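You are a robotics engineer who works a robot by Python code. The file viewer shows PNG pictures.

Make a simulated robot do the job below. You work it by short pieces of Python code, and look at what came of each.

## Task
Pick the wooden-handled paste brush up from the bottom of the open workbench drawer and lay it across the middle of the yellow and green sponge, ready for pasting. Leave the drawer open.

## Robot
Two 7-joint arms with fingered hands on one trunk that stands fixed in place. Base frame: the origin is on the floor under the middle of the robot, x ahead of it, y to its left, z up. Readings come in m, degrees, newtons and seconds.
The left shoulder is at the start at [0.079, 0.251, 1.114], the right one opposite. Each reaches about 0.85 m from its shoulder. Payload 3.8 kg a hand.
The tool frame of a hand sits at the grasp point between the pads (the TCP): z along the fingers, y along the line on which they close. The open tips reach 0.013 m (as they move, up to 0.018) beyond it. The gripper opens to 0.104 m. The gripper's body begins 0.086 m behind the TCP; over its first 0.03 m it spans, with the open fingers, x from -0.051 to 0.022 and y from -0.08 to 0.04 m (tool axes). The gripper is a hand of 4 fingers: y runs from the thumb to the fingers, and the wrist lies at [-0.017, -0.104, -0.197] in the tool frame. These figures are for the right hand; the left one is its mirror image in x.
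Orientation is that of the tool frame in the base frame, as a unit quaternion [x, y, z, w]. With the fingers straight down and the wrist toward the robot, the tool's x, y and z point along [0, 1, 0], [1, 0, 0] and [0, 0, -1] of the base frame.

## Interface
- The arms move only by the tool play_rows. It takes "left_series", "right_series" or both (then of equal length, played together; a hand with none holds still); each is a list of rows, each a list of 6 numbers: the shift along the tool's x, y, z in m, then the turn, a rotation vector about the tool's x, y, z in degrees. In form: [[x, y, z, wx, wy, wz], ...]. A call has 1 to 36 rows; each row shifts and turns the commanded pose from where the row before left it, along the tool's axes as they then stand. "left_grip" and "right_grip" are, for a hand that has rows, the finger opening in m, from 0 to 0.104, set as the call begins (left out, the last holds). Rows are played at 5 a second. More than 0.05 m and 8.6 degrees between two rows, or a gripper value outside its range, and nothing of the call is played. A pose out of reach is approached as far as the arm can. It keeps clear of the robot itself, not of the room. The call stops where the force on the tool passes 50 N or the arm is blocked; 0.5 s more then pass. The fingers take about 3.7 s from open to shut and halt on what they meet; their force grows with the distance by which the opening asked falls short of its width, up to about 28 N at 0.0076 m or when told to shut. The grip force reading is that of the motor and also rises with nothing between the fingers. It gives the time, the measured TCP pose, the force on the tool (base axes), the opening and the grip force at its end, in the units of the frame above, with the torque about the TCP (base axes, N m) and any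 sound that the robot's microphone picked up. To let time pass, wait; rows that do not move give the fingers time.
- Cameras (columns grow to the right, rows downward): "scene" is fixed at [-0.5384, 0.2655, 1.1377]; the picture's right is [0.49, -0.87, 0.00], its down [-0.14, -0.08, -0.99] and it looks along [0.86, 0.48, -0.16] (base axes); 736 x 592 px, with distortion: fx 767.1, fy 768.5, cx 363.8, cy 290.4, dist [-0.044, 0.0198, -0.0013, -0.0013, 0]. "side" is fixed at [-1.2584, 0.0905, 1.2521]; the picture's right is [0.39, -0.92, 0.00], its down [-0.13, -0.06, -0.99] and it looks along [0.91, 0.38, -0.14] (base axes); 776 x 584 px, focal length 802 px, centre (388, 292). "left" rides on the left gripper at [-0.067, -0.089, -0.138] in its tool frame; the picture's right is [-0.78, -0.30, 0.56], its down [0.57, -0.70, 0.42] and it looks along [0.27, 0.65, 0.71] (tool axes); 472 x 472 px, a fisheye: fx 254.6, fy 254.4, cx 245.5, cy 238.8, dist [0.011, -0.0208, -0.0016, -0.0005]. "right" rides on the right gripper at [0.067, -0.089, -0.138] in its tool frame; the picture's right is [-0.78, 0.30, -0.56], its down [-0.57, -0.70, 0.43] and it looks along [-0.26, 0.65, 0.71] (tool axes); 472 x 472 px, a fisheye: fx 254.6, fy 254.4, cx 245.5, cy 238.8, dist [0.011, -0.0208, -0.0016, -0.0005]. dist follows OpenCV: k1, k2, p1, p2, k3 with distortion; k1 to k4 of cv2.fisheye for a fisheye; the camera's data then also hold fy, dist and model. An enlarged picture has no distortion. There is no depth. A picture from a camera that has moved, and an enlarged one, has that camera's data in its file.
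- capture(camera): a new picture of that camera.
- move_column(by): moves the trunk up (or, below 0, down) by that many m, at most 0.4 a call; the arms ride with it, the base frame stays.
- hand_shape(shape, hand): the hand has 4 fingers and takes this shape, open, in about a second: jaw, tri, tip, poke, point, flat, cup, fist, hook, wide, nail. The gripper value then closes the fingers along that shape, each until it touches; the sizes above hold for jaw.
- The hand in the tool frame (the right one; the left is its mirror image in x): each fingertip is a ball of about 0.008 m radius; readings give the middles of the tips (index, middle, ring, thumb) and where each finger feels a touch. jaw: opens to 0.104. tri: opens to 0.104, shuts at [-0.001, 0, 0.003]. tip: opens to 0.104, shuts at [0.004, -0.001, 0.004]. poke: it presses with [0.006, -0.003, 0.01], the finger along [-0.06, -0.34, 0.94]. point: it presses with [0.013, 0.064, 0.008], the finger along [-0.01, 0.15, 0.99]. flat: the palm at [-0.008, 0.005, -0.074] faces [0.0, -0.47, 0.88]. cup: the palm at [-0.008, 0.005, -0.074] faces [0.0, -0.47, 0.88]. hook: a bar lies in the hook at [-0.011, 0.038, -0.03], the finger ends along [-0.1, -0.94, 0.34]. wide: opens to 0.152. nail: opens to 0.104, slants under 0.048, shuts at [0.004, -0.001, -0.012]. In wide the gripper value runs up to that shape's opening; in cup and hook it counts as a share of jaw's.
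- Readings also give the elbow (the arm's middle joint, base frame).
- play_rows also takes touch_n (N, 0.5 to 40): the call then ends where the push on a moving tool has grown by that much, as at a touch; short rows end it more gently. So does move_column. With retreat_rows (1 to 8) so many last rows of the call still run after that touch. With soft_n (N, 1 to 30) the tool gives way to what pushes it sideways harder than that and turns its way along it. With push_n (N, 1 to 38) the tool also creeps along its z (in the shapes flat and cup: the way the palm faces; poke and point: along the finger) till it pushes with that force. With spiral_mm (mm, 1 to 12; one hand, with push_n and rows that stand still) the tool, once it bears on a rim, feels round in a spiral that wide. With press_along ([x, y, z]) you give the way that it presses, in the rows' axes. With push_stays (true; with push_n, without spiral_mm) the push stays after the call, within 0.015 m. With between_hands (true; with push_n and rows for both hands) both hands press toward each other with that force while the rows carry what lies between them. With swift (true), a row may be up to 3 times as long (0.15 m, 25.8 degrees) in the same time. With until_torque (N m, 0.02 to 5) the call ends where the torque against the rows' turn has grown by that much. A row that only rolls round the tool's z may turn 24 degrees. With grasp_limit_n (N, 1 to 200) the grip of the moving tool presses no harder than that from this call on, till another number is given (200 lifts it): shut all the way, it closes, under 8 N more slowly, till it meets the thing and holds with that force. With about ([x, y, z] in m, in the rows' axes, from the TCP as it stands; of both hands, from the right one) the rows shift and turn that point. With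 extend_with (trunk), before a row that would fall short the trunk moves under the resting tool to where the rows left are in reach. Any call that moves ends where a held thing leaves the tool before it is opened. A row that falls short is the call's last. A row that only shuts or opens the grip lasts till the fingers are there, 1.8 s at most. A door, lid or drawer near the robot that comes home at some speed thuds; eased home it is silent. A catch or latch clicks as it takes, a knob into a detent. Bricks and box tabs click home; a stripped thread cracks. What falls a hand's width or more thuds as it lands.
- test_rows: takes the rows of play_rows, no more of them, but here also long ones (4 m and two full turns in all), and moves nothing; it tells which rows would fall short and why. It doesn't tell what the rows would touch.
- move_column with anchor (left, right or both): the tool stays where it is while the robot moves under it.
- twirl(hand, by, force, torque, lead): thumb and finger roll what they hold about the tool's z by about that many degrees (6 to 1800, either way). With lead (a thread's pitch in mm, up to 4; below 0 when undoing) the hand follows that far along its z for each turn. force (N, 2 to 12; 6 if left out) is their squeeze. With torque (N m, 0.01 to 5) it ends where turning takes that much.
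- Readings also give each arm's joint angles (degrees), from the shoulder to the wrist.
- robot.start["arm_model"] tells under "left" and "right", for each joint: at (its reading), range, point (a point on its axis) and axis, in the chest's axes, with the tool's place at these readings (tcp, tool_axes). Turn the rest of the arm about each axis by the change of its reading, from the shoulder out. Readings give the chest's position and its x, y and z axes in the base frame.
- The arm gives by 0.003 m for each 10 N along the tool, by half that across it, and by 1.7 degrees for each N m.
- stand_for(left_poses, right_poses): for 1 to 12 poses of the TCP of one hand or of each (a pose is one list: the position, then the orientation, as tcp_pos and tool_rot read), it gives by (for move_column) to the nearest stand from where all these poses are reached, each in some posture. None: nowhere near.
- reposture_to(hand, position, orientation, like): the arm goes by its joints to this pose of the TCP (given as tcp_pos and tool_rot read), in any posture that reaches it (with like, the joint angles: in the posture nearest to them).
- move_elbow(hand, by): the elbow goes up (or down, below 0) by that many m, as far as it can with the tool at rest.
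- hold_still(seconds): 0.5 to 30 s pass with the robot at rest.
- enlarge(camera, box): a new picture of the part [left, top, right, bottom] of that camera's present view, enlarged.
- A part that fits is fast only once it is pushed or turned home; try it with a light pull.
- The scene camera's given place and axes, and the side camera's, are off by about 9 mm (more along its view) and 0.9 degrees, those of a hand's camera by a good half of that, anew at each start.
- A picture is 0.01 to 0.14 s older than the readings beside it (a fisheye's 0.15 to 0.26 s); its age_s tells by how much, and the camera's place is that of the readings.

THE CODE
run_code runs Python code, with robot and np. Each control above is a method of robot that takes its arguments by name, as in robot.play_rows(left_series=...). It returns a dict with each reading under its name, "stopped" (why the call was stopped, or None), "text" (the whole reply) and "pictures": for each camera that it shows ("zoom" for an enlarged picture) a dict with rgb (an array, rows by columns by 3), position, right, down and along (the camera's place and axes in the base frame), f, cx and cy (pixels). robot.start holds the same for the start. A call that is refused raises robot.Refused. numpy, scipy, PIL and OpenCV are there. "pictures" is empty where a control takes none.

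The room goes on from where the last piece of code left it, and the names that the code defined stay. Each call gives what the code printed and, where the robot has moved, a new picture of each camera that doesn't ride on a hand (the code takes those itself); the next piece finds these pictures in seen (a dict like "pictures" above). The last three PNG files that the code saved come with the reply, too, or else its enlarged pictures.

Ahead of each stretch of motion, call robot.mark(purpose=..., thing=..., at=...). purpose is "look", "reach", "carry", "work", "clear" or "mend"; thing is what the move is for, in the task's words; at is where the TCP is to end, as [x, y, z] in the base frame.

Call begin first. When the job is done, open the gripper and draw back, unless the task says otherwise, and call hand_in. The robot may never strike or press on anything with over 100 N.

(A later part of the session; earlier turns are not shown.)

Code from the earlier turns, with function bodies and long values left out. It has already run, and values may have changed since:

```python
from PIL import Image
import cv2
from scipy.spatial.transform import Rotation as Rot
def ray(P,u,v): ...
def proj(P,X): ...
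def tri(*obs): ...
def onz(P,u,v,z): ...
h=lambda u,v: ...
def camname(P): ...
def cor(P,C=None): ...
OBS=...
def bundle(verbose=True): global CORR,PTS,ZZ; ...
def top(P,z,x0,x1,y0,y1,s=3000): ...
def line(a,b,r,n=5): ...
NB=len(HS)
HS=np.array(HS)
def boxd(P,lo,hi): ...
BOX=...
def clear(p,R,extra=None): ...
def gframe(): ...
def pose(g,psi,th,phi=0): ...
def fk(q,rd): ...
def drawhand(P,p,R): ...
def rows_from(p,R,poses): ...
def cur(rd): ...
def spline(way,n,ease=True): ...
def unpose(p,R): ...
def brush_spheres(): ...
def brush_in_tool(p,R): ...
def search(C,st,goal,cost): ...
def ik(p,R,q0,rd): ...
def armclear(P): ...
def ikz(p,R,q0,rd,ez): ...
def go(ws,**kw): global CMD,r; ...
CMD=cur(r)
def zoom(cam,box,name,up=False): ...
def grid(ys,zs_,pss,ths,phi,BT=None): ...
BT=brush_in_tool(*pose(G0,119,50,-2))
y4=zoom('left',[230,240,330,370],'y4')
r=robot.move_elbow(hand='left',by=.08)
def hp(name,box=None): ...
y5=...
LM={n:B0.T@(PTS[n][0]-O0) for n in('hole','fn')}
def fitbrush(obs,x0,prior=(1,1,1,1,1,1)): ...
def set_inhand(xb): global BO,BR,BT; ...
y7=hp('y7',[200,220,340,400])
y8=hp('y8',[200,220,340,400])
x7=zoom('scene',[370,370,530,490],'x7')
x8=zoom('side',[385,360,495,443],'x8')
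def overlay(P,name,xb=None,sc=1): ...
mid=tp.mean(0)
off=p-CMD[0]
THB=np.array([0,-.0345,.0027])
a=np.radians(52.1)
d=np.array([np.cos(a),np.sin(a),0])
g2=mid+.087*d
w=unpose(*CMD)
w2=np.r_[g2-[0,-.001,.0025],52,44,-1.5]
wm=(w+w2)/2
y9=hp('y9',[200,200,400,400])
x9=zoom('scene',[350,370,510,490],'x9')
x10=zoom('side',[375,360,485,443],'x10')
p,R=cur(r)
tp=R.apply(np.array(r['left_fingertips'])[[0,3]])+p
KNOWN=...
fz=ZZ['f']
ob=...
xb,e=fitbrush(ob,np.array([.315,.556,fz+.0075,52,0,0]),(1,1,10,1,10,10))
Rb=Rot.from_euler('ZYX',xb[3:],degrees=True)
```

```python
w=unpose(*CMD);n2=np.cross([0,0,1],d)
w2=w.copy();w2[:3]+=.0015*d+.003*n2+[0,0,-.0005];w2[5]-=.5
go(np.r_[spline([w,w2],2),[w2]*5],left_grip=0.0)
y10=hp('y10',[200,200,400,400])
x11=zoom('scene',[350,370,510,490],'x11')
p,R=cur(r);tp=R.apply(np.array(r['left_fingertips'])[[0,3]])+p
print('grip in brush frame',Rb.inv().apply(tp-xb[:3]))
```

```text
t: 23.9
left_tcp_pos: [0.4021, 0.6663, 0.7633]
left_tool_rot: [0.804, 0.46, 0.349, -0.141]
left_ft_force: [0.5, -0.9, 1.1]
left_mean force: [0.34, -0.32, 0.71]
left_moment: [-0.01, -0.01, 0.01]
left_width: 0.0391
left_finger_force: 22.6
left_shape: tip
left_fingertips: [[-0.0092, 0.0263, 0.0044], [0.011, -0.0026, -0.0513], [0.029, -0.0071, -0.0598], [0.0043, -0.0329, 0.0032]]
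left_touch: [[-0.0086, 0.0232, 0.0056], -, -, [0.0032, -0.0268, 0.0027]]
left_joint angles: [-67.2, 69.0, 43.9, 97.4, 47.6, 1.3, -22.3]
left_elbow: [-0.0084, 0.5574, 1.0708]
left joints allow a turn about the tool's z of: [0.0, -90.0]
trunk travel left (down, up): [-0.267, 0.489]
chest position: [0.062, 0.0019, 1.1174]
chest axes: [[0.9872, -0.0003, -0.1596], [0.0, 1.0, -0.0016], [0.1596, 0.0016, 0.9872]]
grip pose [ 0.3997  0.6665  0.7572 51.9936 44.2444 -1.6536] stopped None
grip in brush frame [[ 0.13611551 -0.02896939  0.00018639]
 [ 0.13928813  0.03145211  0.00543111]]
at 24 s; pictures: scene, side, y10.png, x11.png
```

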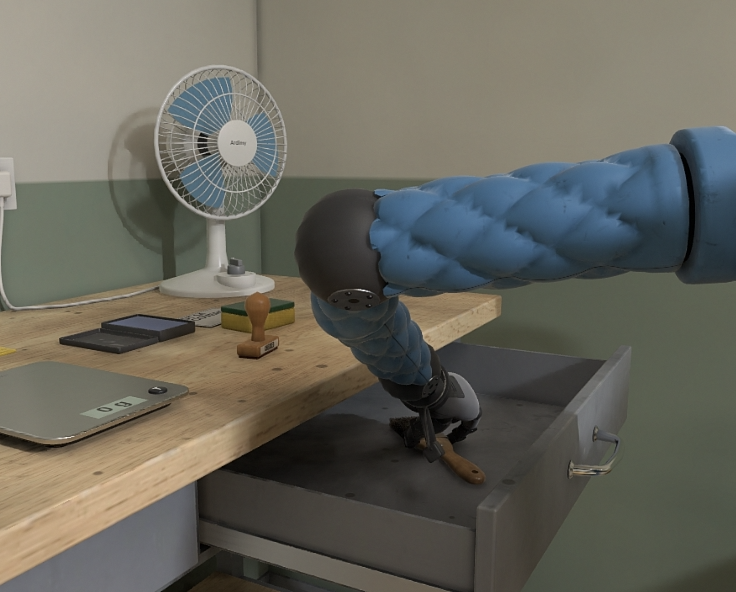

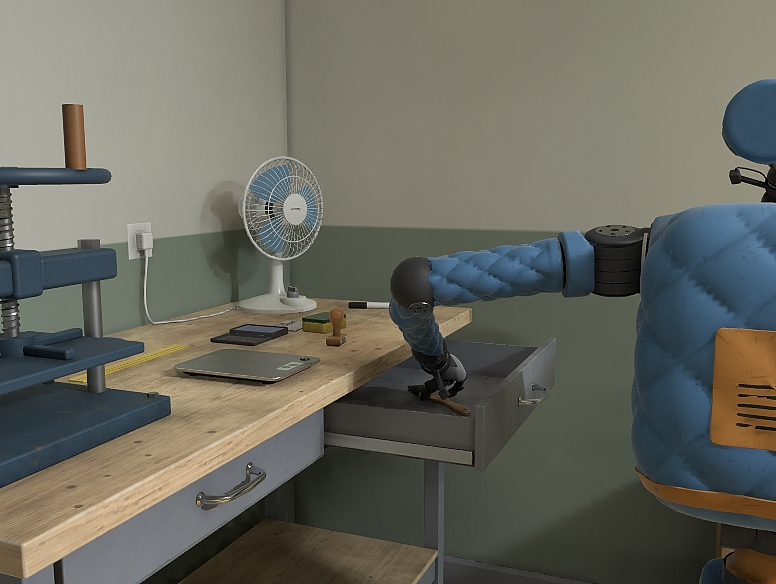

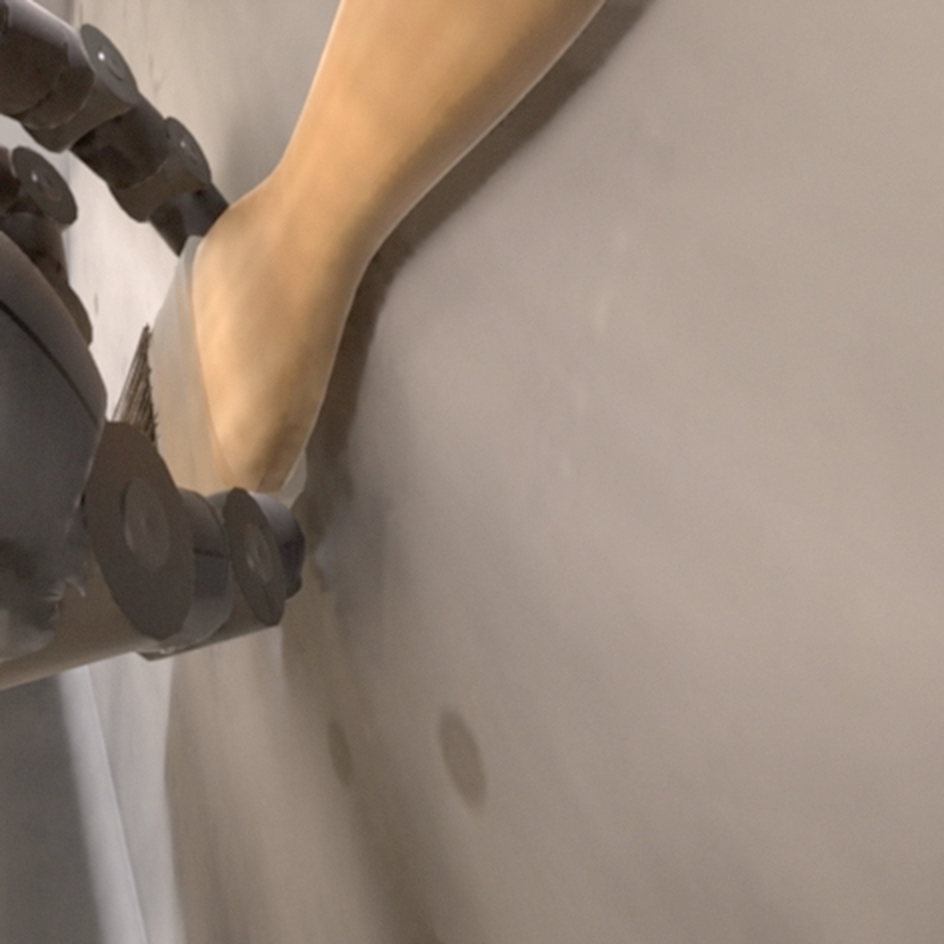

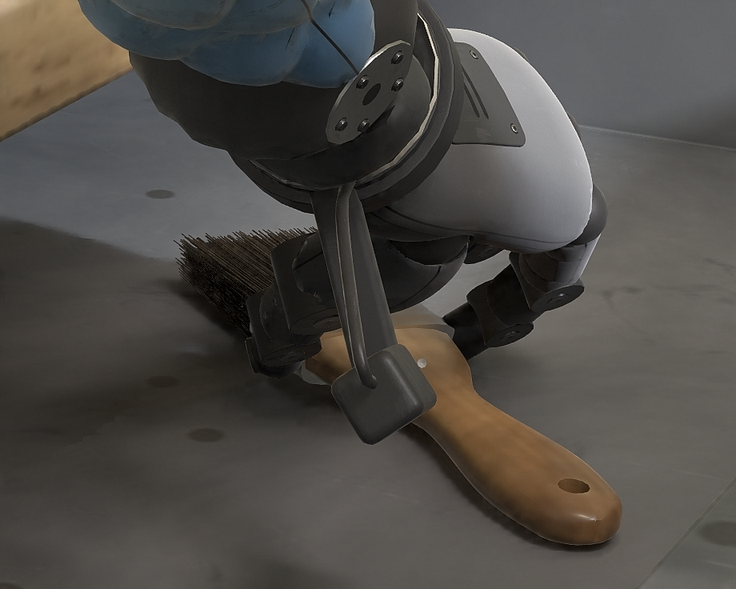

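```python
ob=[('ff',x11,449,324),('hole',x11,573,485),('fn',y10,*h(232,502)),('ff',y10,*h(189,241)),('bf',y10,*h(150,335))]
xb,e=fitbrush(ob,xb,(1,1,3,1,2,1));print(xb.round(4),e)
set_inhand(xb)
Rb=Rot.from_euler('ZYX',xb[3:],degrees=True);print(Rb.inv().apply(tp-xb[:3]))
BOX['bench']=([-1,.698,.863],[.77,1.4,.90]);BOX['stamp']=([.199,.809,.9],[.255,.849,.98])
w=unpose(*CMD);print(w)
UP=[w,[.398,.645,.778,51.5,43.5,-2],[.392,.608,.818,49,42,-2],[.388,.593,.858,48,41,-2],[.385,.592,.91,49,41,-2]]
q=np.array(r['left_joint angles'])
for w in spline(UP,12):
    p,R=pose(w[:3]+[0,0,.0025],*w[3:]);q=ik(p,R,q,r);print(w.round(3),min(clear(p,R).values()),clear(p,R,BT),q.round(0))
print(robot.test_rows(left_series=rows_from(*CMD,[pose(w[:3],*w[3:]) for w in spline(UP,12)]).tolist())['text'])
```

```text
[ 0.3126  0.5645  0.7551 50.1945 -1.2138  1.5624] 0.7178885732497947
[[ 0.13535654 -0.03098343 -0.00087277]
 [ 0.13679234  0.02966092  0.00204811]]
[ 0.40036375  0.6672343   0.7552     52.         44.         -2.        ]
[ 0.4    0.661  0.762 51.918 43.881 -2.   ] 0.027 {'bench': 0.088, 'front': 0.084, 'stamp': 0.221, 'side': 0.258, 'inner': 0.076} [-66.  69.  44.  99.  63.  -1. -38.]
[ 0.399  0.652  0.771 51.713 43.685 -2.   ] 0.036 {'bench': 0.08, 'front': 0.076, 'stamp': 0.219, 'side': 0.256, 'inner': 0.068} [-66.  67.  46. 102.  63.  -4. -39.]
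[ 0.398  0.641  0.782 51.362 43.395 -2.   ] 0.045 {'bench': 0.069, 'front': 0.066, 'stamp': 0.218, 'side': 0.254, 'inner': 0.058} [-66.  65.  49. 105.  62.  -7. -39.]
[ 0.396  0.629  0.793 50.604 42.951 -2.   ] 0.056 {'bench': 0.058, 'front': 0.054, 'stamp': 0.219, 'side': 0.251, 'inner': 0.046} [-66.  63.  51. 108.  64. -11. -41.]
[ 0.394  0.616  0.807 49.618 42.407 -2.   ] 0.06 {'bench': 0.046, 'front': 0.043, 'stamp': 0.22, 'side': 0.248, 'inner': 0.035} [-66.  61.  54. 112.  66. -14. -43.]
[ 0.392  0.606  0.821 48.871 41.889 -2.   ] 0.058 {'bench': 0.035, 'front': 0.034, 'stamp': 0.221, 'side': 0.245, 'inner': 0.026} [-66.  60.  57. 115.  68. -18. -45.]
[ 0.39   0.598  0.839 48.297 41.323 -2.   ] 0.063 {'bench': 0.026, 'front': 0.026, 'stamp': 0.221, 'side': 0.242, 'inner': 0.02} [-66.  58.  60. 117.  71. -22. -47.]
[ 0.388  0.593  0.856 48.003 41.003 -2.   ] 0.072 {'bench': 0.023, 'front': 0.023, 'stamp': 0.219, 'side': 0.242, 'inner': 0.028} [-66.  57.  64. 119.  73. -26. -47.]
[ 0.387  0.593  0.873 48.072 41.    -2.   ] 0.08 {'bench': 0.023, 'front': 0.029, 'stamp': 0.216, 'side': 0.243, 'inner': 0.041} [-66.  57.  67. 120.  75. -29. -48.]
[ 0.386  0.592  0.888 48.306 41.    -2.   ] 0.089 {'bench': 0.023, 'front': 0.039, 'stamp': 0.213, 'side': 0.246, 'inner': 0.055} [-66.  56.  70. 121.  76. -31. -48.]
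[ 0.385  0.592  0.9   48.647 41.    -2.   ] 0.097 {'bench': 0.023, 'front': 0.05, 'stamp': 0.212, 'side': 0.249, 'inner': 0.067} [-66.  56.  72. 122.  76. -33. -47.]
[ 0.385  0.592  0.91  49.    41.    -2.   ] 0.104 {'bench': 0.025, 'front': 0.058, 'stamp': 0.212, 'side': 0.252, 'inner': 0.076} [-66.  56.  74. 123.  77. -35. -46.]
every row is in reach
left fingertips at the last pose, as now bent (base frame): [[0.407, 0.573, 0.911], [0.367, 0.574, 0.964], [0.368, 0.585, 0.982], [0.363, 0.615, 0.915]]
at 24 s; pictures: scene, side
```

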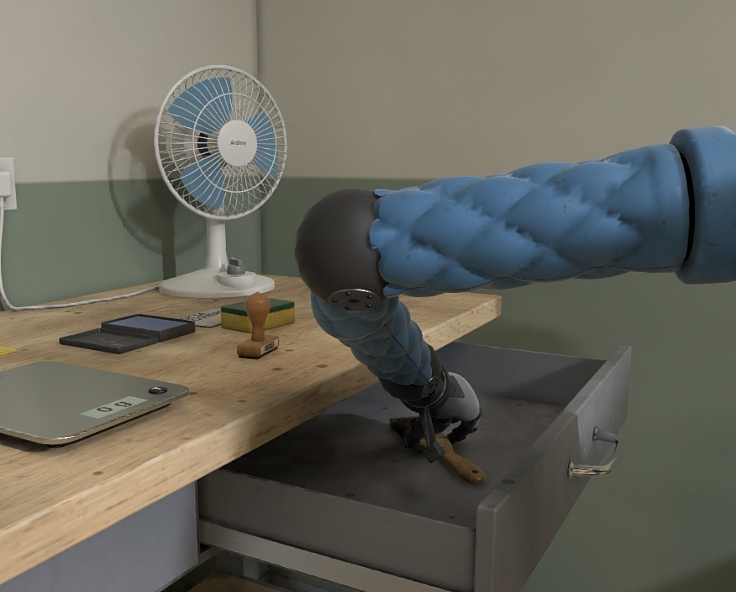

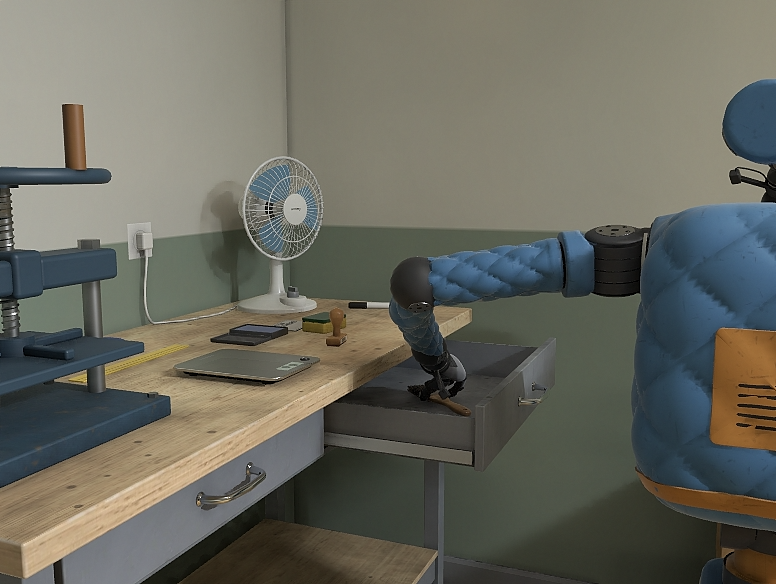

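```python
robot.mark(purpose='carry',thing='wooden-handled paste brush',at=[0.36,0.937,0.947])
UPS=spline(UP,12)
go(UPS[:4])
y11=hp('y11',[200,200,400,400])
x12=zoom('scene',[370,340,530,480],'x12')
```

```text
t: 25.2
left_tcp_pos: [0.398, 0.6311, 0.8011]
left_tool_rot: [0.813, 0.453, 0.34, -0.137]
left_ft_force: [0.1, 1.0, 0.6]
left_moment: [-0.01, 0.03, 0.04]
left_width: 0.0157
left_finger_force: 0.1
left_shape: tip
left_fingertips: [[-0.0074, 0.012, 0.0041], [0.0116, -0.0036, -0.0474], [0.0303, -0.0079, -0.0558], [0.0004, -0.0154, 0.002]]
left_joint angles: [-59.1, 59.0, 49.5, 109.1, 68.8, -16.0, -49.7]
left_elbow: [-0.0495, 0.5409, 1.0428]
left joints allow a turn about the tool's z of: [300.0, -80.0]
trunk travel left (down, up): [-0.267, 0.489]
chest position: [0.062, 0.002, 1.117]
chest axes: [[0.9871, -0.0003, -0.1599], [0.0, 1.0, -0.0017], [0.1599, 0.0017, 0.9871]]
stopped in row 4 (left hand): the held thing left the tool; the commanded pose is now the measured one
grip pose [ 0.3954  0.6313  0.795  50.8196 43.0094 -2.0647] stopped stopped in row 4 (left hand): the held thing left the tool; the commanded pose is now the measured one
at 26 s; pictures: scene, side, y11.png, x12.png
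```

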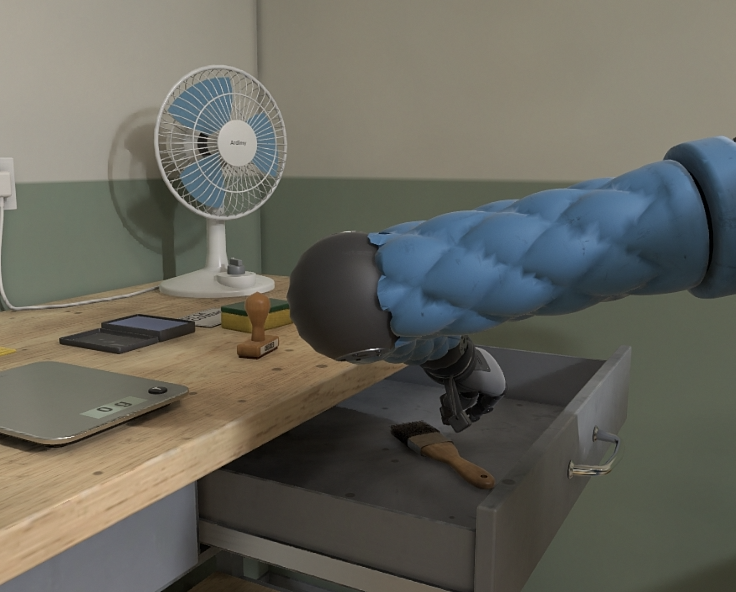

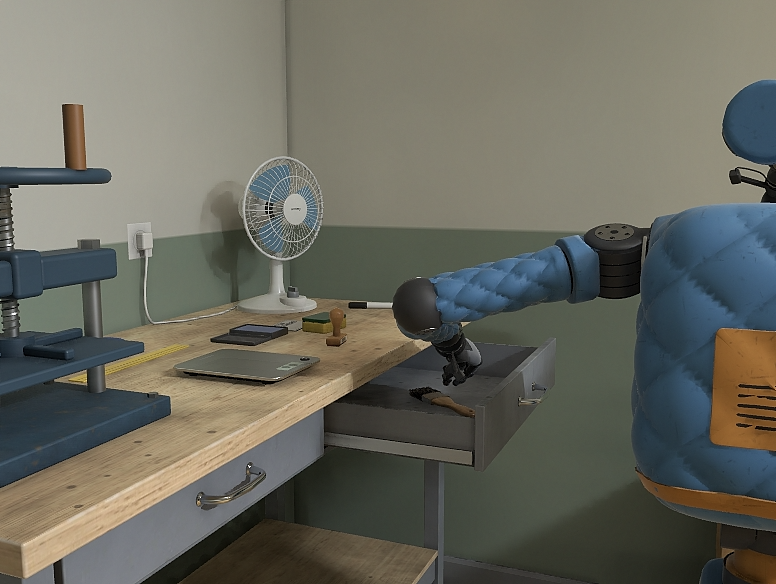

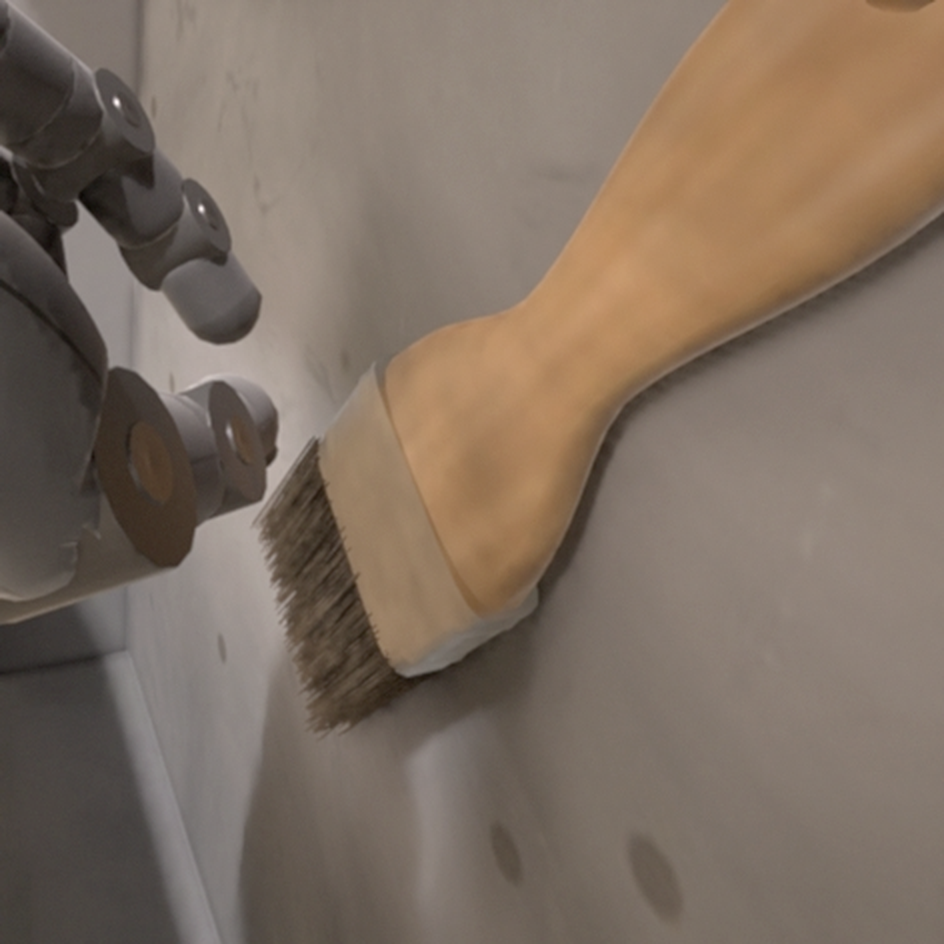

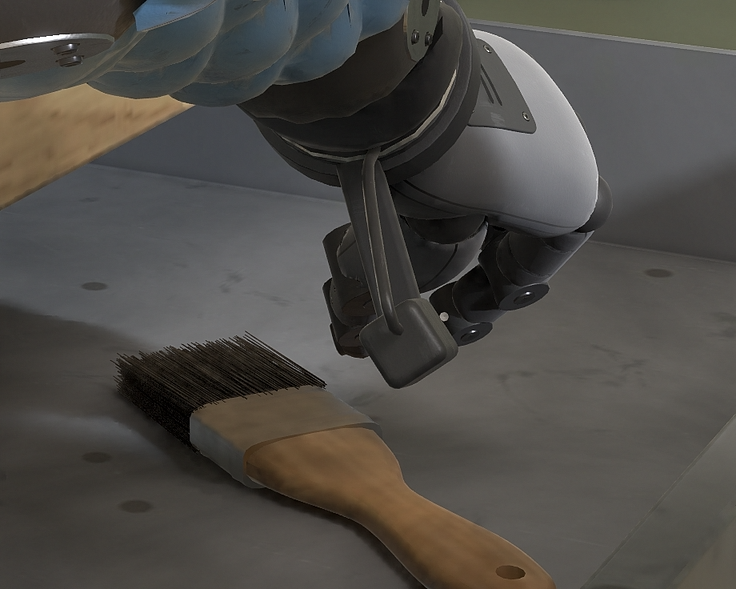

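```python
ob=[('fn',x12,245,451),('bn',x12,191,414),('ff',x12,377,424),('bf',x12,323,386),('hole',x12,510,572),('fn',y11,*h(482,620)),('ff',y11,*h(374,366)),('bf',y11,*h(319,440)),('bn',y11,*h(402,674))]
xb,e=fitbrush(ob,np.array([.315,.556,fz+.0078,52,0,0]),(1,1,10,1,10,10));print(xb.round(4),e)
Rb=Rot.from_euler('ZYX',xb[3:],degrees=True)
for n,a,b in(('fn',(245,451),(482,620)),('fn low',(247,486),(530,612)),('ff',(377,424),(374,366)),('bn',(191,414),(402,674))):print(n,tri((cor(x12),*a),(cor(y11),*h(*b))))
g3=Rb.apply([.139,0,0])+xb[:3];g3[2]=.7566;print(g3,clear(*pose(g3,xb[3],49,0)))
p,R=pose(g3,xb[3],49,0);print('nail',R.apply(THB+[-.003,-.0055,.0108])+p,'cam',R.apply(HS[NB,:3])+p)
xf=zoom('scene',[400,412,465,464],'xf')
```

```text
[ 0.3024  0.5478  0.756  52.5901 -0.1472 -0.9807] 1.7026506114235507
fn (array([0.3598, 0.6639, 0.7619]), [0.0009, 0.0009])
fn low (array([0.3604, 0.664 , 0.7511]), [0.0003, 0.0003])
ff (array([0.3929, 0.6327, 0.7663]), [0.0004, 0.0004])
bn (array([0.384 , 0.6945, 0.7604]), [0.001, 0.001])
[0.38687463 0.65824803 0.7566    ] {'bench': 0.037, 'front': 0.088, 'stamp': 0.155, 'side': 0.132, 'inner': 0.08}
nail [0.36108459 0.68520054 0.74656951] cam [0.21438537 0.57734153 0.79905784]
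at 26 s; pictures: xf.png
```

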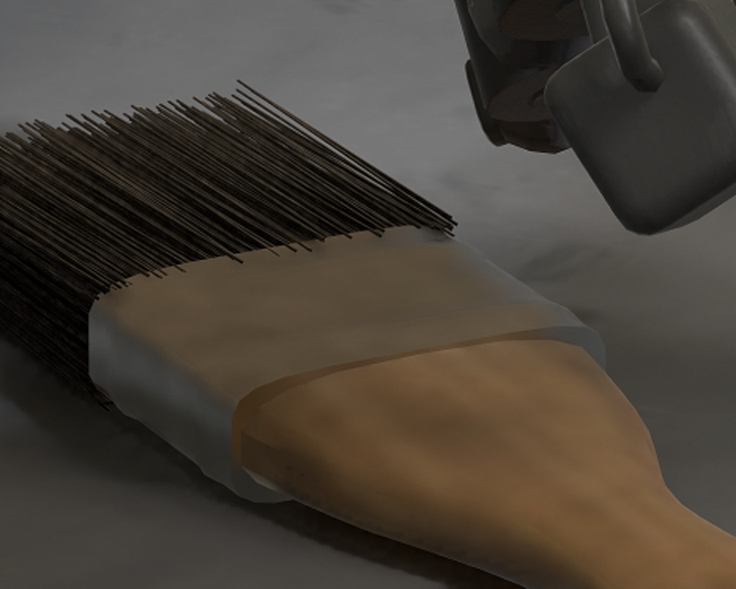

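```python
g3=Rb.apply([.141,0,0])+xb[:3];g3[2]=.7556
w=unpose(*CMD)
wa=np.r_[g3[:2]-.004*d[:2],.778,52.3,48,-.3];wb=np.r_[g3,52.5,49,0]
robot.mark(purpose='mend',thing='wooden-handled paste brush',at=pose(g3,52.5,49,0)[0].round(3).tolist())
ws=np.r_[[w+(wa-w)*t for t in np.arange(1,10)/9],[wa+(wb-wa)*t for t in(.18,.4,.62,.84,1)]]
go(ws,left_grip=.068,touch_n=4)
y12=hp('y12',[200,200,400,400])
x13=zoom('scene',[370,380,510,490],'x13')
p,R=cur(r);tp=R.apply(np.array(r['left_fingertips'])[[0,3]])+p
print(tp,'grip in brush frame',Rb.inv().apply(tp-xb[:3]))
```

```text
t: 28.8
left_tcp_pos: [0.3908, 0.6587, 0.7635]
left_tool_rot: [0.786, 0.459, 0.389, -0.144]
left_ft_force: [0.8, -0.5, 0.1]
left_moment: [0.04, 0.03, 0.01]
left_width: 0.0689
left_finger_force: 0.1
left_shape: tip
left_fingertips: [[-0.0108, 0.0413, 0.004], [0.0113, -0.0027, -0.0461], [0.0305, -0.0066, -0.0535], [-0.0002, -0.0425, 0.0032]]
left_touch: [-, -, -, [-0.0026, -0.0483, 0.0121]]
left_joint angles: [-44.9, 51.5, 38.7, 100.9, 85.8, -11.8, -79.9]
left_elbow: [-0.0585, 0.5153, 0.9869]
left joints allow a turn about the tool's z of: [210.0, -80.0]
trunk travel left (down, up): [-0.267, 0.489]
chest position: [0.0618, 0.0018, 1.1171]
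chest axes: [[0.9872, -0.0002, -0.1597], [0.0, 1.0, -0.0015], [0.1597, 0.0015, 0.9872]]
grip pose [3.88800e-01 6.59200e-01 7.57200e-01 5.23916e+01 4.89848e+01 2.56000e-02] stopped None
[[0.42413979 0.63225822 0.75824448]
 [0.35686947 0.68328432 0.75569869]] grip in brush frame [[ 1.40999954e-01 -4.54145808e-02  1.09273776e-03]
 [ 1.40656281e-01  3.90490991e-02 -6.65743987e-06]]
at 29 s; pictures: scene, side, y12.png, x13.png
```

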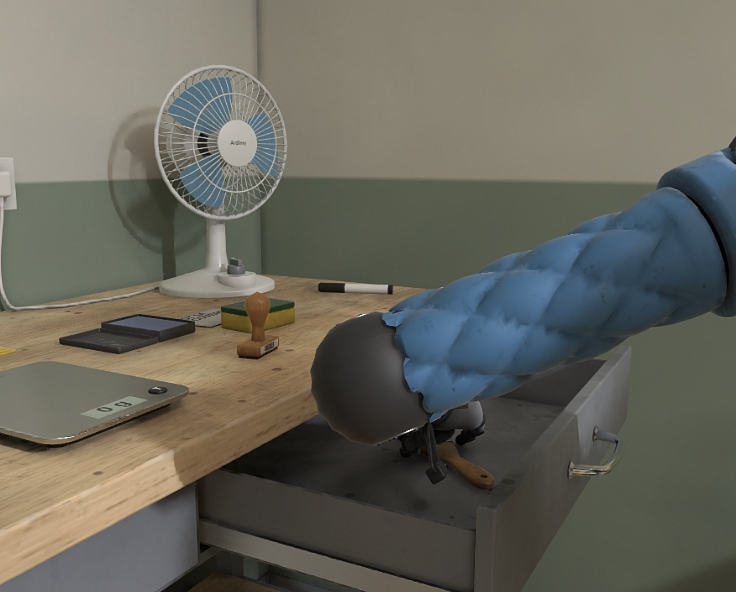

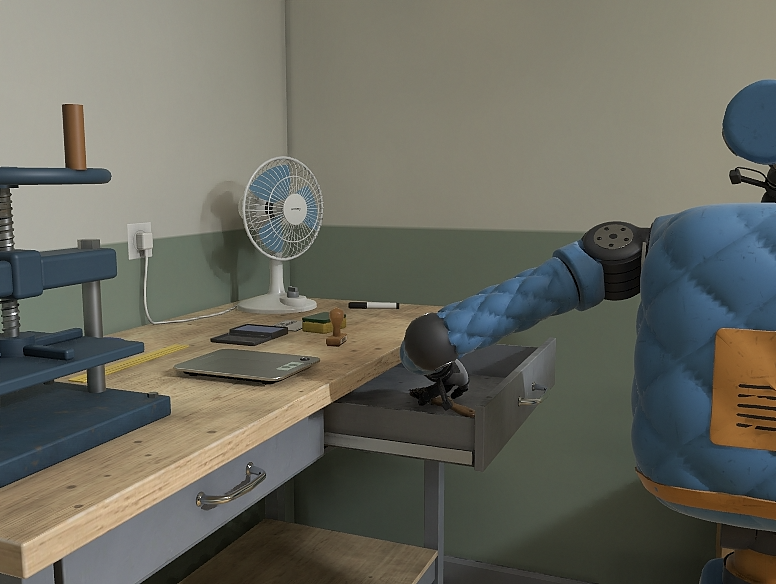

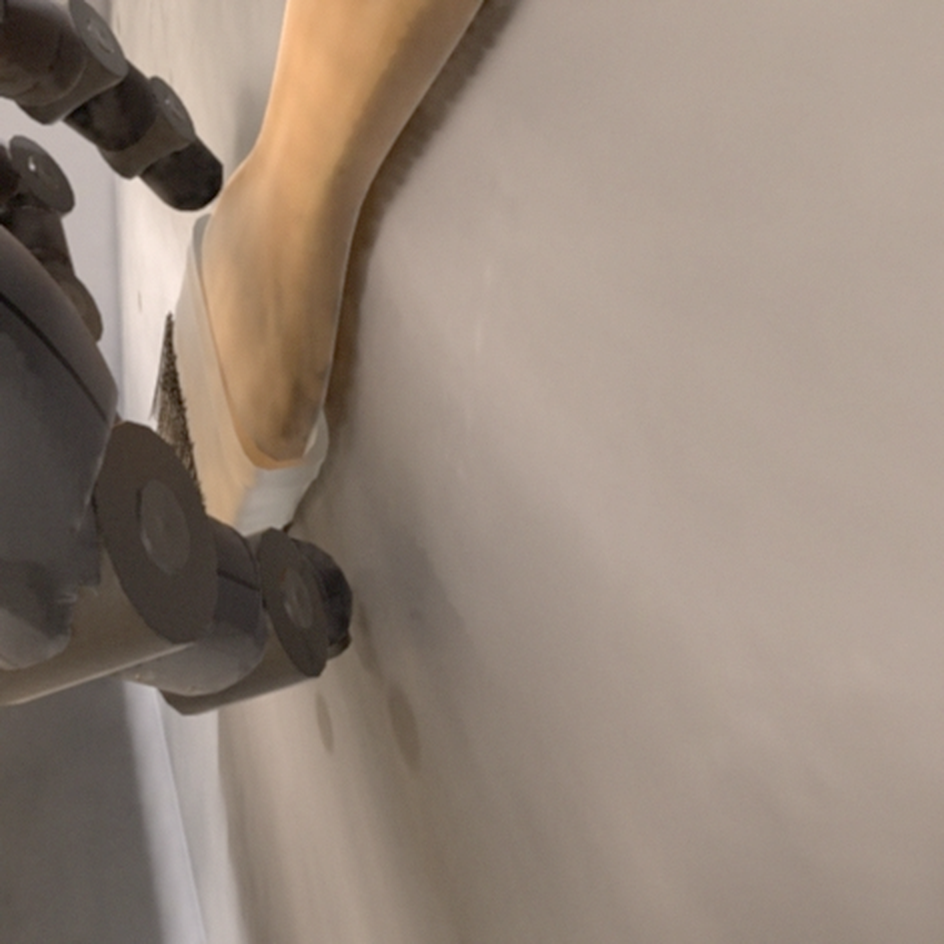

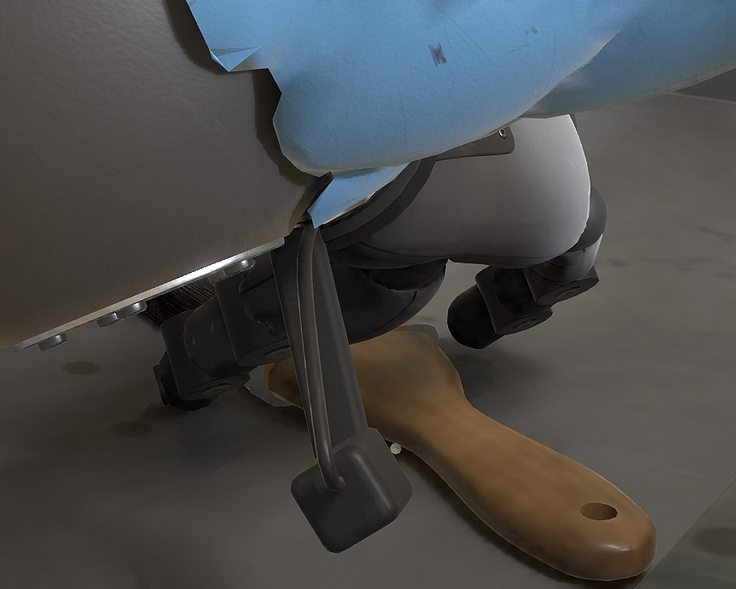

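```python
w=unpose(*CMD);w2=w.copy();w2[:3]+=.0015*n2+[0,0,-.0008];w2[5]-=1.0
go(np.r_[spline([w,w2],2),[w2]*5],left_grip=0.0,grasp_limit_n=9)
y13=hp('y13',[200,200,400,400])
x14=zoom('scene',[370,380,510,490],'x14')
p,R=cur(r);tp=R.apply(np.array(r['left_fingertips'])[[0,3]])+p
print(tp,'grip in brush frame',Rb.inv().apply(tp-xb[:3]))
```

```text
t: 30.7
left_tcp_pos: [0.3878, 0.6593, 0.7614]
left_tool_rot: [0.787, 0.456, 0.387, -0.152]
left_ft_force: [0.9, -0.2, 1.5]
left_mean force: [0.43, -0.15, 2.05]
left_moment: [-0.1, -0.11, 0.04]
left_width: 0.0456
left_finger_force: 9.0
left_shape: tip
left_fingertips: [[-0.0091, 0.0281, 0.0046], [0.0106, -0.0035, -0.0514], [0.0293, -0.0067, -0.0598], [0.0006, -0.0328, 0.0032]]
left_touch: [[-0.01, 0.0247, 0.0058], -, -, [0.0006, -0.0275, 0.0026]]
left_joint angles: [-45.2, 51.6, 38.6, 101.1, 82.9, -11.6, -77.7]
left_elbow: [-0.0602, 0.5184, 0.9877]
left joints allow a turn about the tool's z of: [210.0, -80.0]
trunk travel left (down, up): [-0.267, 0.489]
chest position: [0.0619, 0.0016, 1.1171]
chest axes: [[0.9872, -0.0002, -0.1597], [0.0, 1.0, -0.0013], [0.1597, 0.0013, 0.9872]]
grip pose [ 0.3857  0.6599  0.7552 52.4597 49.1416 -0.9716] stopped None
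[[0.41084339 0.64144583 0.75478101]
 [0.36208023 0.67920114 0.7560262 ]] grip in brush frame [[ 0.14021112 -0.02921464 -0.0020919 ]
 [ 0.14057942  0.03242492  0.00020771]]
at 31 s; pictures: scene, side, y13.png, x14.png
```

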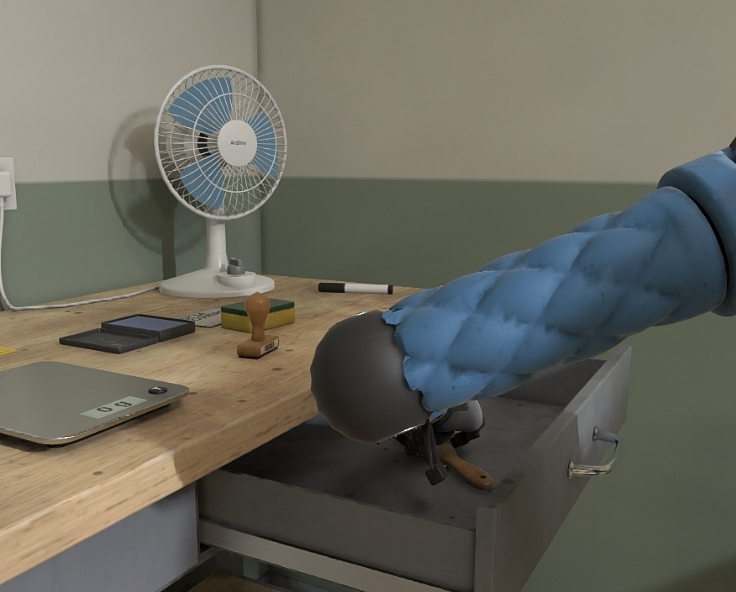

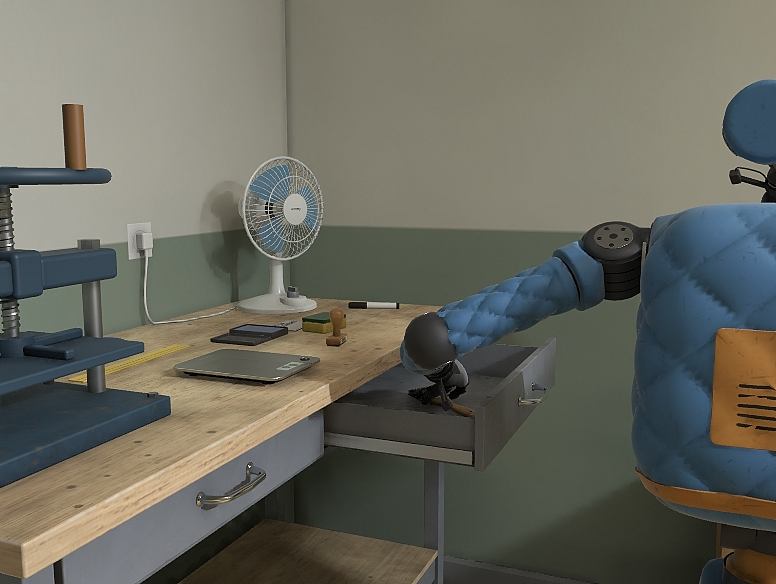

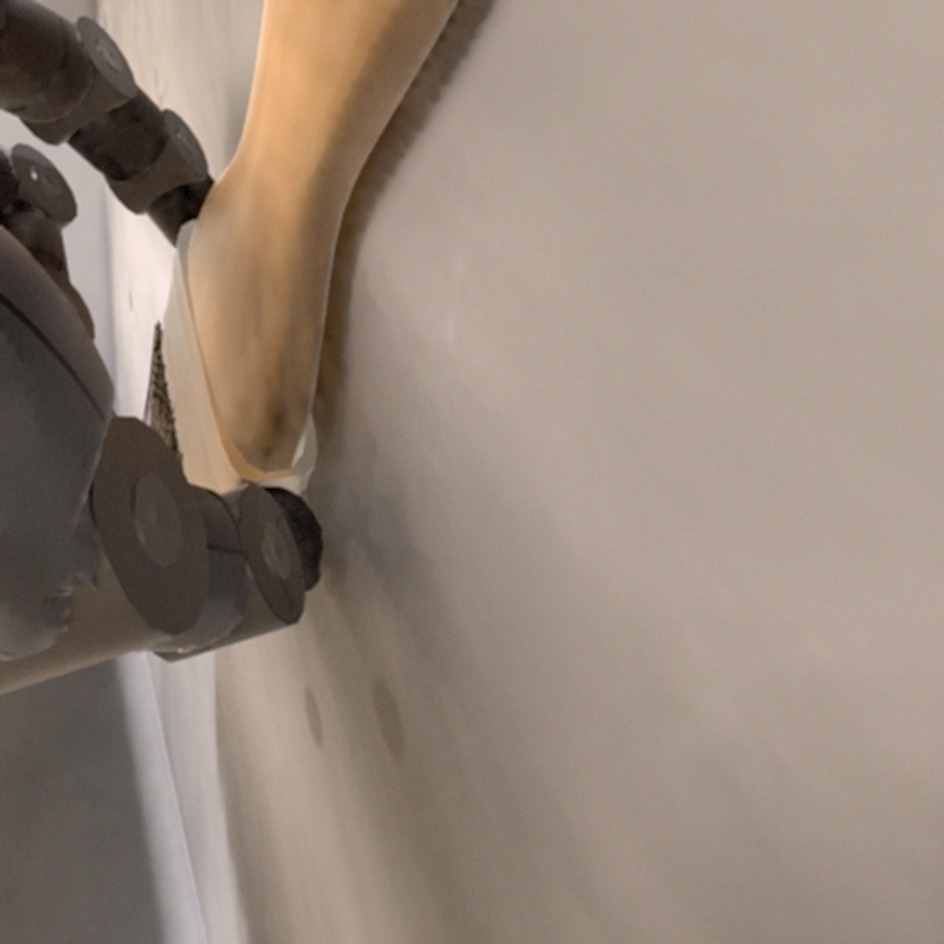

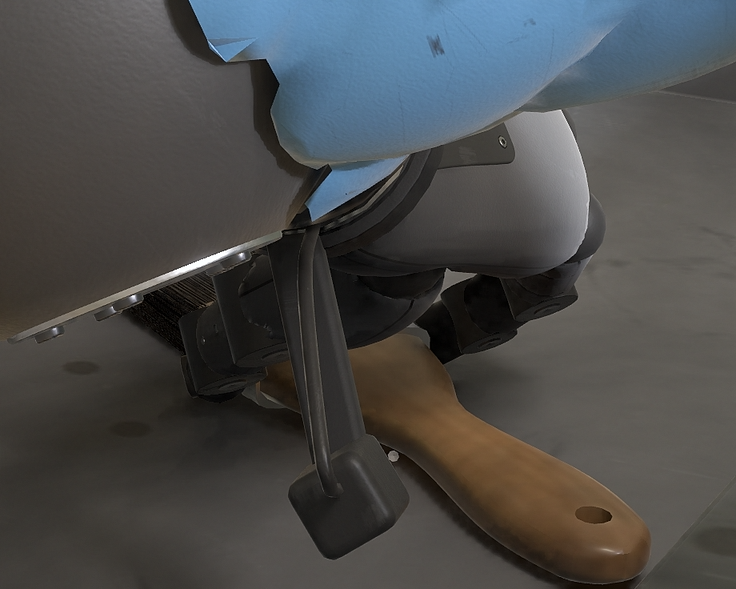

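```python
xb2=xb.copy();xb2[:3]+=.0016*n2;set_inhand(xb2)
w=unpose(*CMD);print(w)
UP=[w,[.386,.652,.775,52,48.5,-1],[.384,.615,.815,49.5,47,-1],[.382,.597,.858,48.5,46,-1],[.38,.596,.91,49.5,46,-1]]
UPS=spline(UP,14)
for w in UPS:
    p,R=pose(w[:3]+[0,0,.001],*w[3:]);print(w.round(3),min(clear(p,R).values()),min(clear(p,R,BT).items(),key=lambda a:a[1]))
robot.mark(purpose='carry',thing='wooden-handled paste brush',at=[0.361,0.942,0.945])
go(UPS[:4])
y14=hp('y14',[200,200,400,400])
x15=zoom('side',[375,340,505,438],'x15')
```

```text
[ 0.38690603  0.66075807  0.7548     52.5        49.         -1.        ]
[ 0.387  0.658  0.762 52.361 48.837 -1.   ] 0.036 ('inner', 0.065)
[ 0.386  0.654  0.771 52.129 48.612 -1.   ] 0.039 ('inner', 0.061)
[ 0.386  0.648  0.781 51.752 48.318 -1.   ] 0.044 ('inner', 0.056)
[ 0.385  0.639  0.79  51.12  47.947 -1.   ] 0.052 ('inner', 0.047)
[ 0.385  0.628  0.8   50.345 47.528 -1.   ] 0.058 ('inner', 0.037)
[ 0.384  0.617  0.811 49.648 47.112 -1.   ] 0.054 ('inner', 0.028)
[ 0.384  0.609  0.824 49.171 46.703 -1.   ] 0.053 ('inner', 0.021)
[ 0.383  0.602  0.839 48.752 46.276 -1.   ] 0.053 ('inner', 0.017)
[ 0.382  0.597  0.853 48.517 46.019 -1.   ] 0.059 ('front', 0.018)
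[ 0.382  0.597  0.867 48.531 46.    -1.   ] 0.068 ('bench', 0.023)
[ 0.381  0.596  0.88  48.681 46.    -1.   ] 0.077 ('bench', 0.023)
[ 0.381  0.596  0.892 48.927 46.    -1.   ] 0.087 ('bench', 0.023)
[ 0.38   0.596  0.902 49.219 46.    -1.   ] 0.095 ('bench', 0.023)
[ 0.38   0.596  0.91  49.5   46.    -1.   ] 0.101 ('bench', 0.024)
t: 31.9
left_tcp_pos: [0.3867, 0.6374, 0.7958]
left_tool_rot: [0.795, 0.448, 0.381, -0.146]
left_ft_force: [-0.1, -0.3, -0.3]
left_moment: [-0.01, -0.01, 0.05]
left_width: 0.0451
left_finger_force: 8.9
left_shape: tip
left_fingertips: [[-0.0091, 0.0281, 0.0046], [0.0111, -0.0019, -0.0575], [0.0304, -0.0048, -0.064], [0.0006, -0.0328, 0.0032]]
left_touch: [[-0.0097, 0.0226, 0.0045], -, -, [0.0004, -0.0271, 0.003]]
left_joint angles: [-46.8, 48.8, 45.5, 109.0, 73.0, -19.7, -67.0]
left_elbow: [-0.0717, 0.5061, 0.9885]
left joints allow a turn about the tool's z of: [280.0, -70.0]
trunk travel left (down, up): [-0.267, 0.489]
chest position: [0.0619, 0.0018, 1.1171]
chest axes: [[0.9872, -0.0003, -0.1597], [0.0, 1.0, -0.0015], [0.1597, 0.0015, 0.9872]]
grip pose [ 0.3846  0.638   0.7896 51.1406 48.1925 -1.1436] stopped None
at 32 s; pictures: scene, side, y14.png, x15.png
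```

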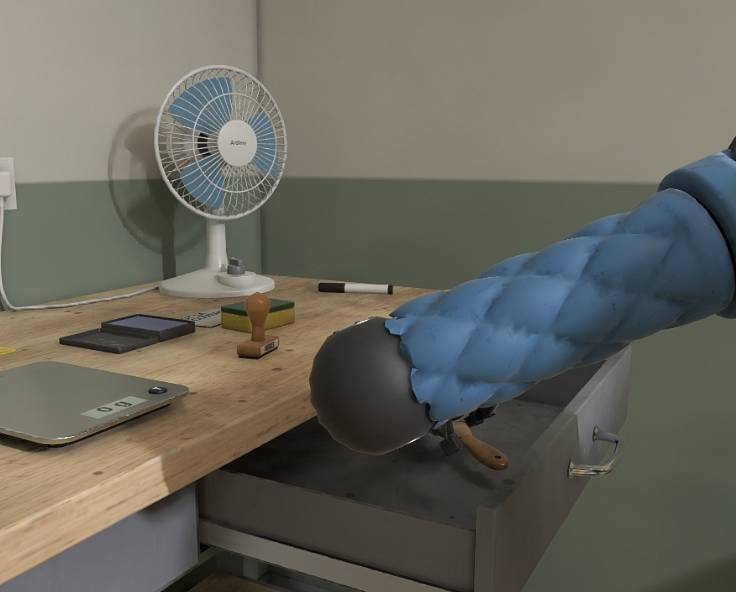

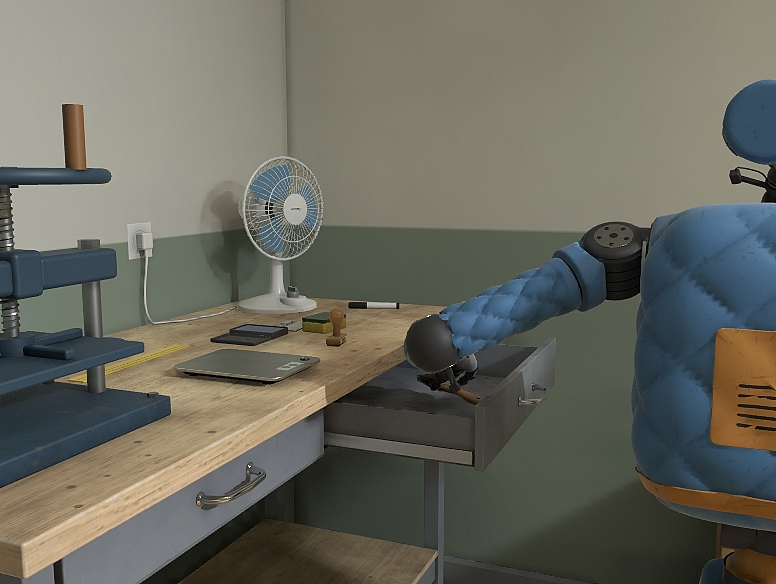

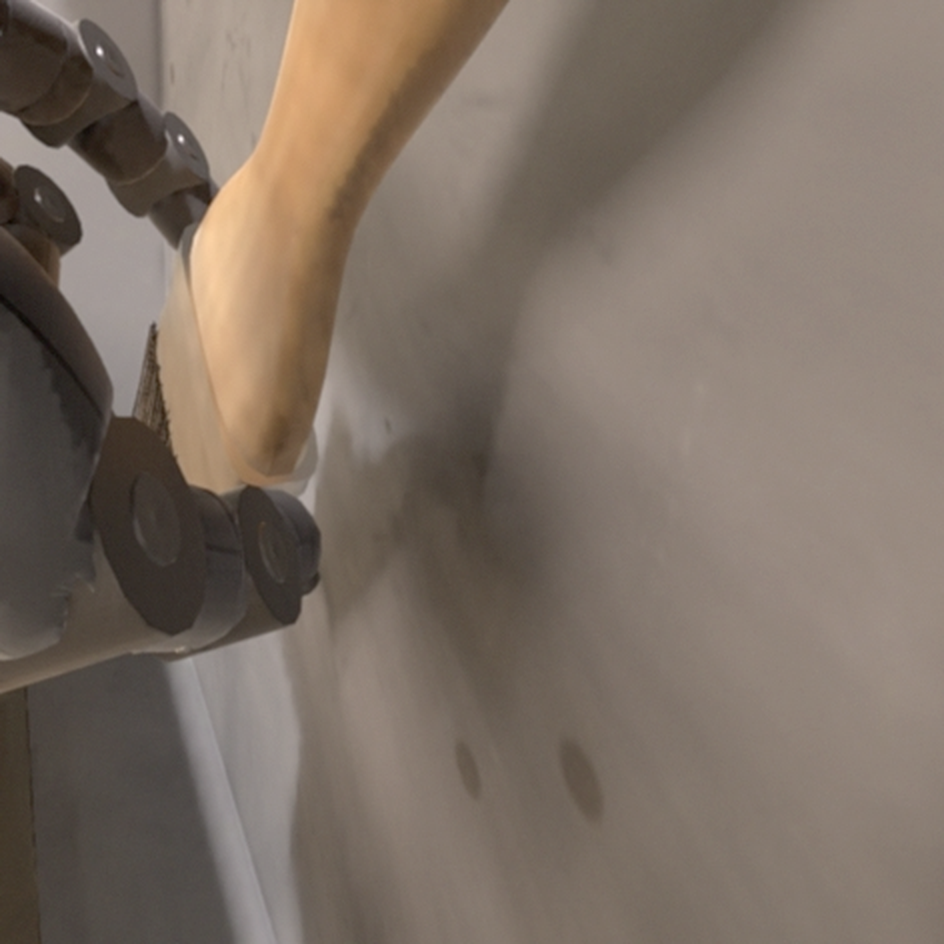

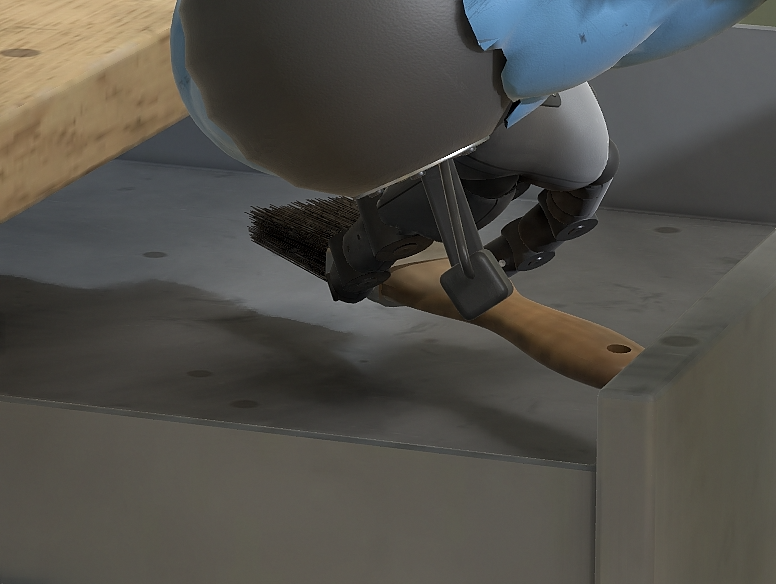

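```python
y15=hp('y15',[200,200,400,400])
def edge(P,row=10):
    a=P['rgb'][row].astype(float);m=(a[:,0]/(a[:,2]+1)>1.7)&(np.arange(472)>100);i=np.where(m)[0];return i.min()
print([edge(P) for P in(y13,y14,y15)])
p,R=cur(r);x0=np.r_[R.apply(BO)+p,(R*BR).as_euler('ZYX',degrees=True)];print('if rigid',x0.round(4))
x16=zoom('scene',[420,390,540,486],'x16')
```

```text
[np.int64(132), np.int64(146), np.int64(146)]
if rigid [ 0.2975  0.5289  0.7927 51.2895  0.8013 -0.8065]
at 32 s; pictures: y15.png, x16.png
```

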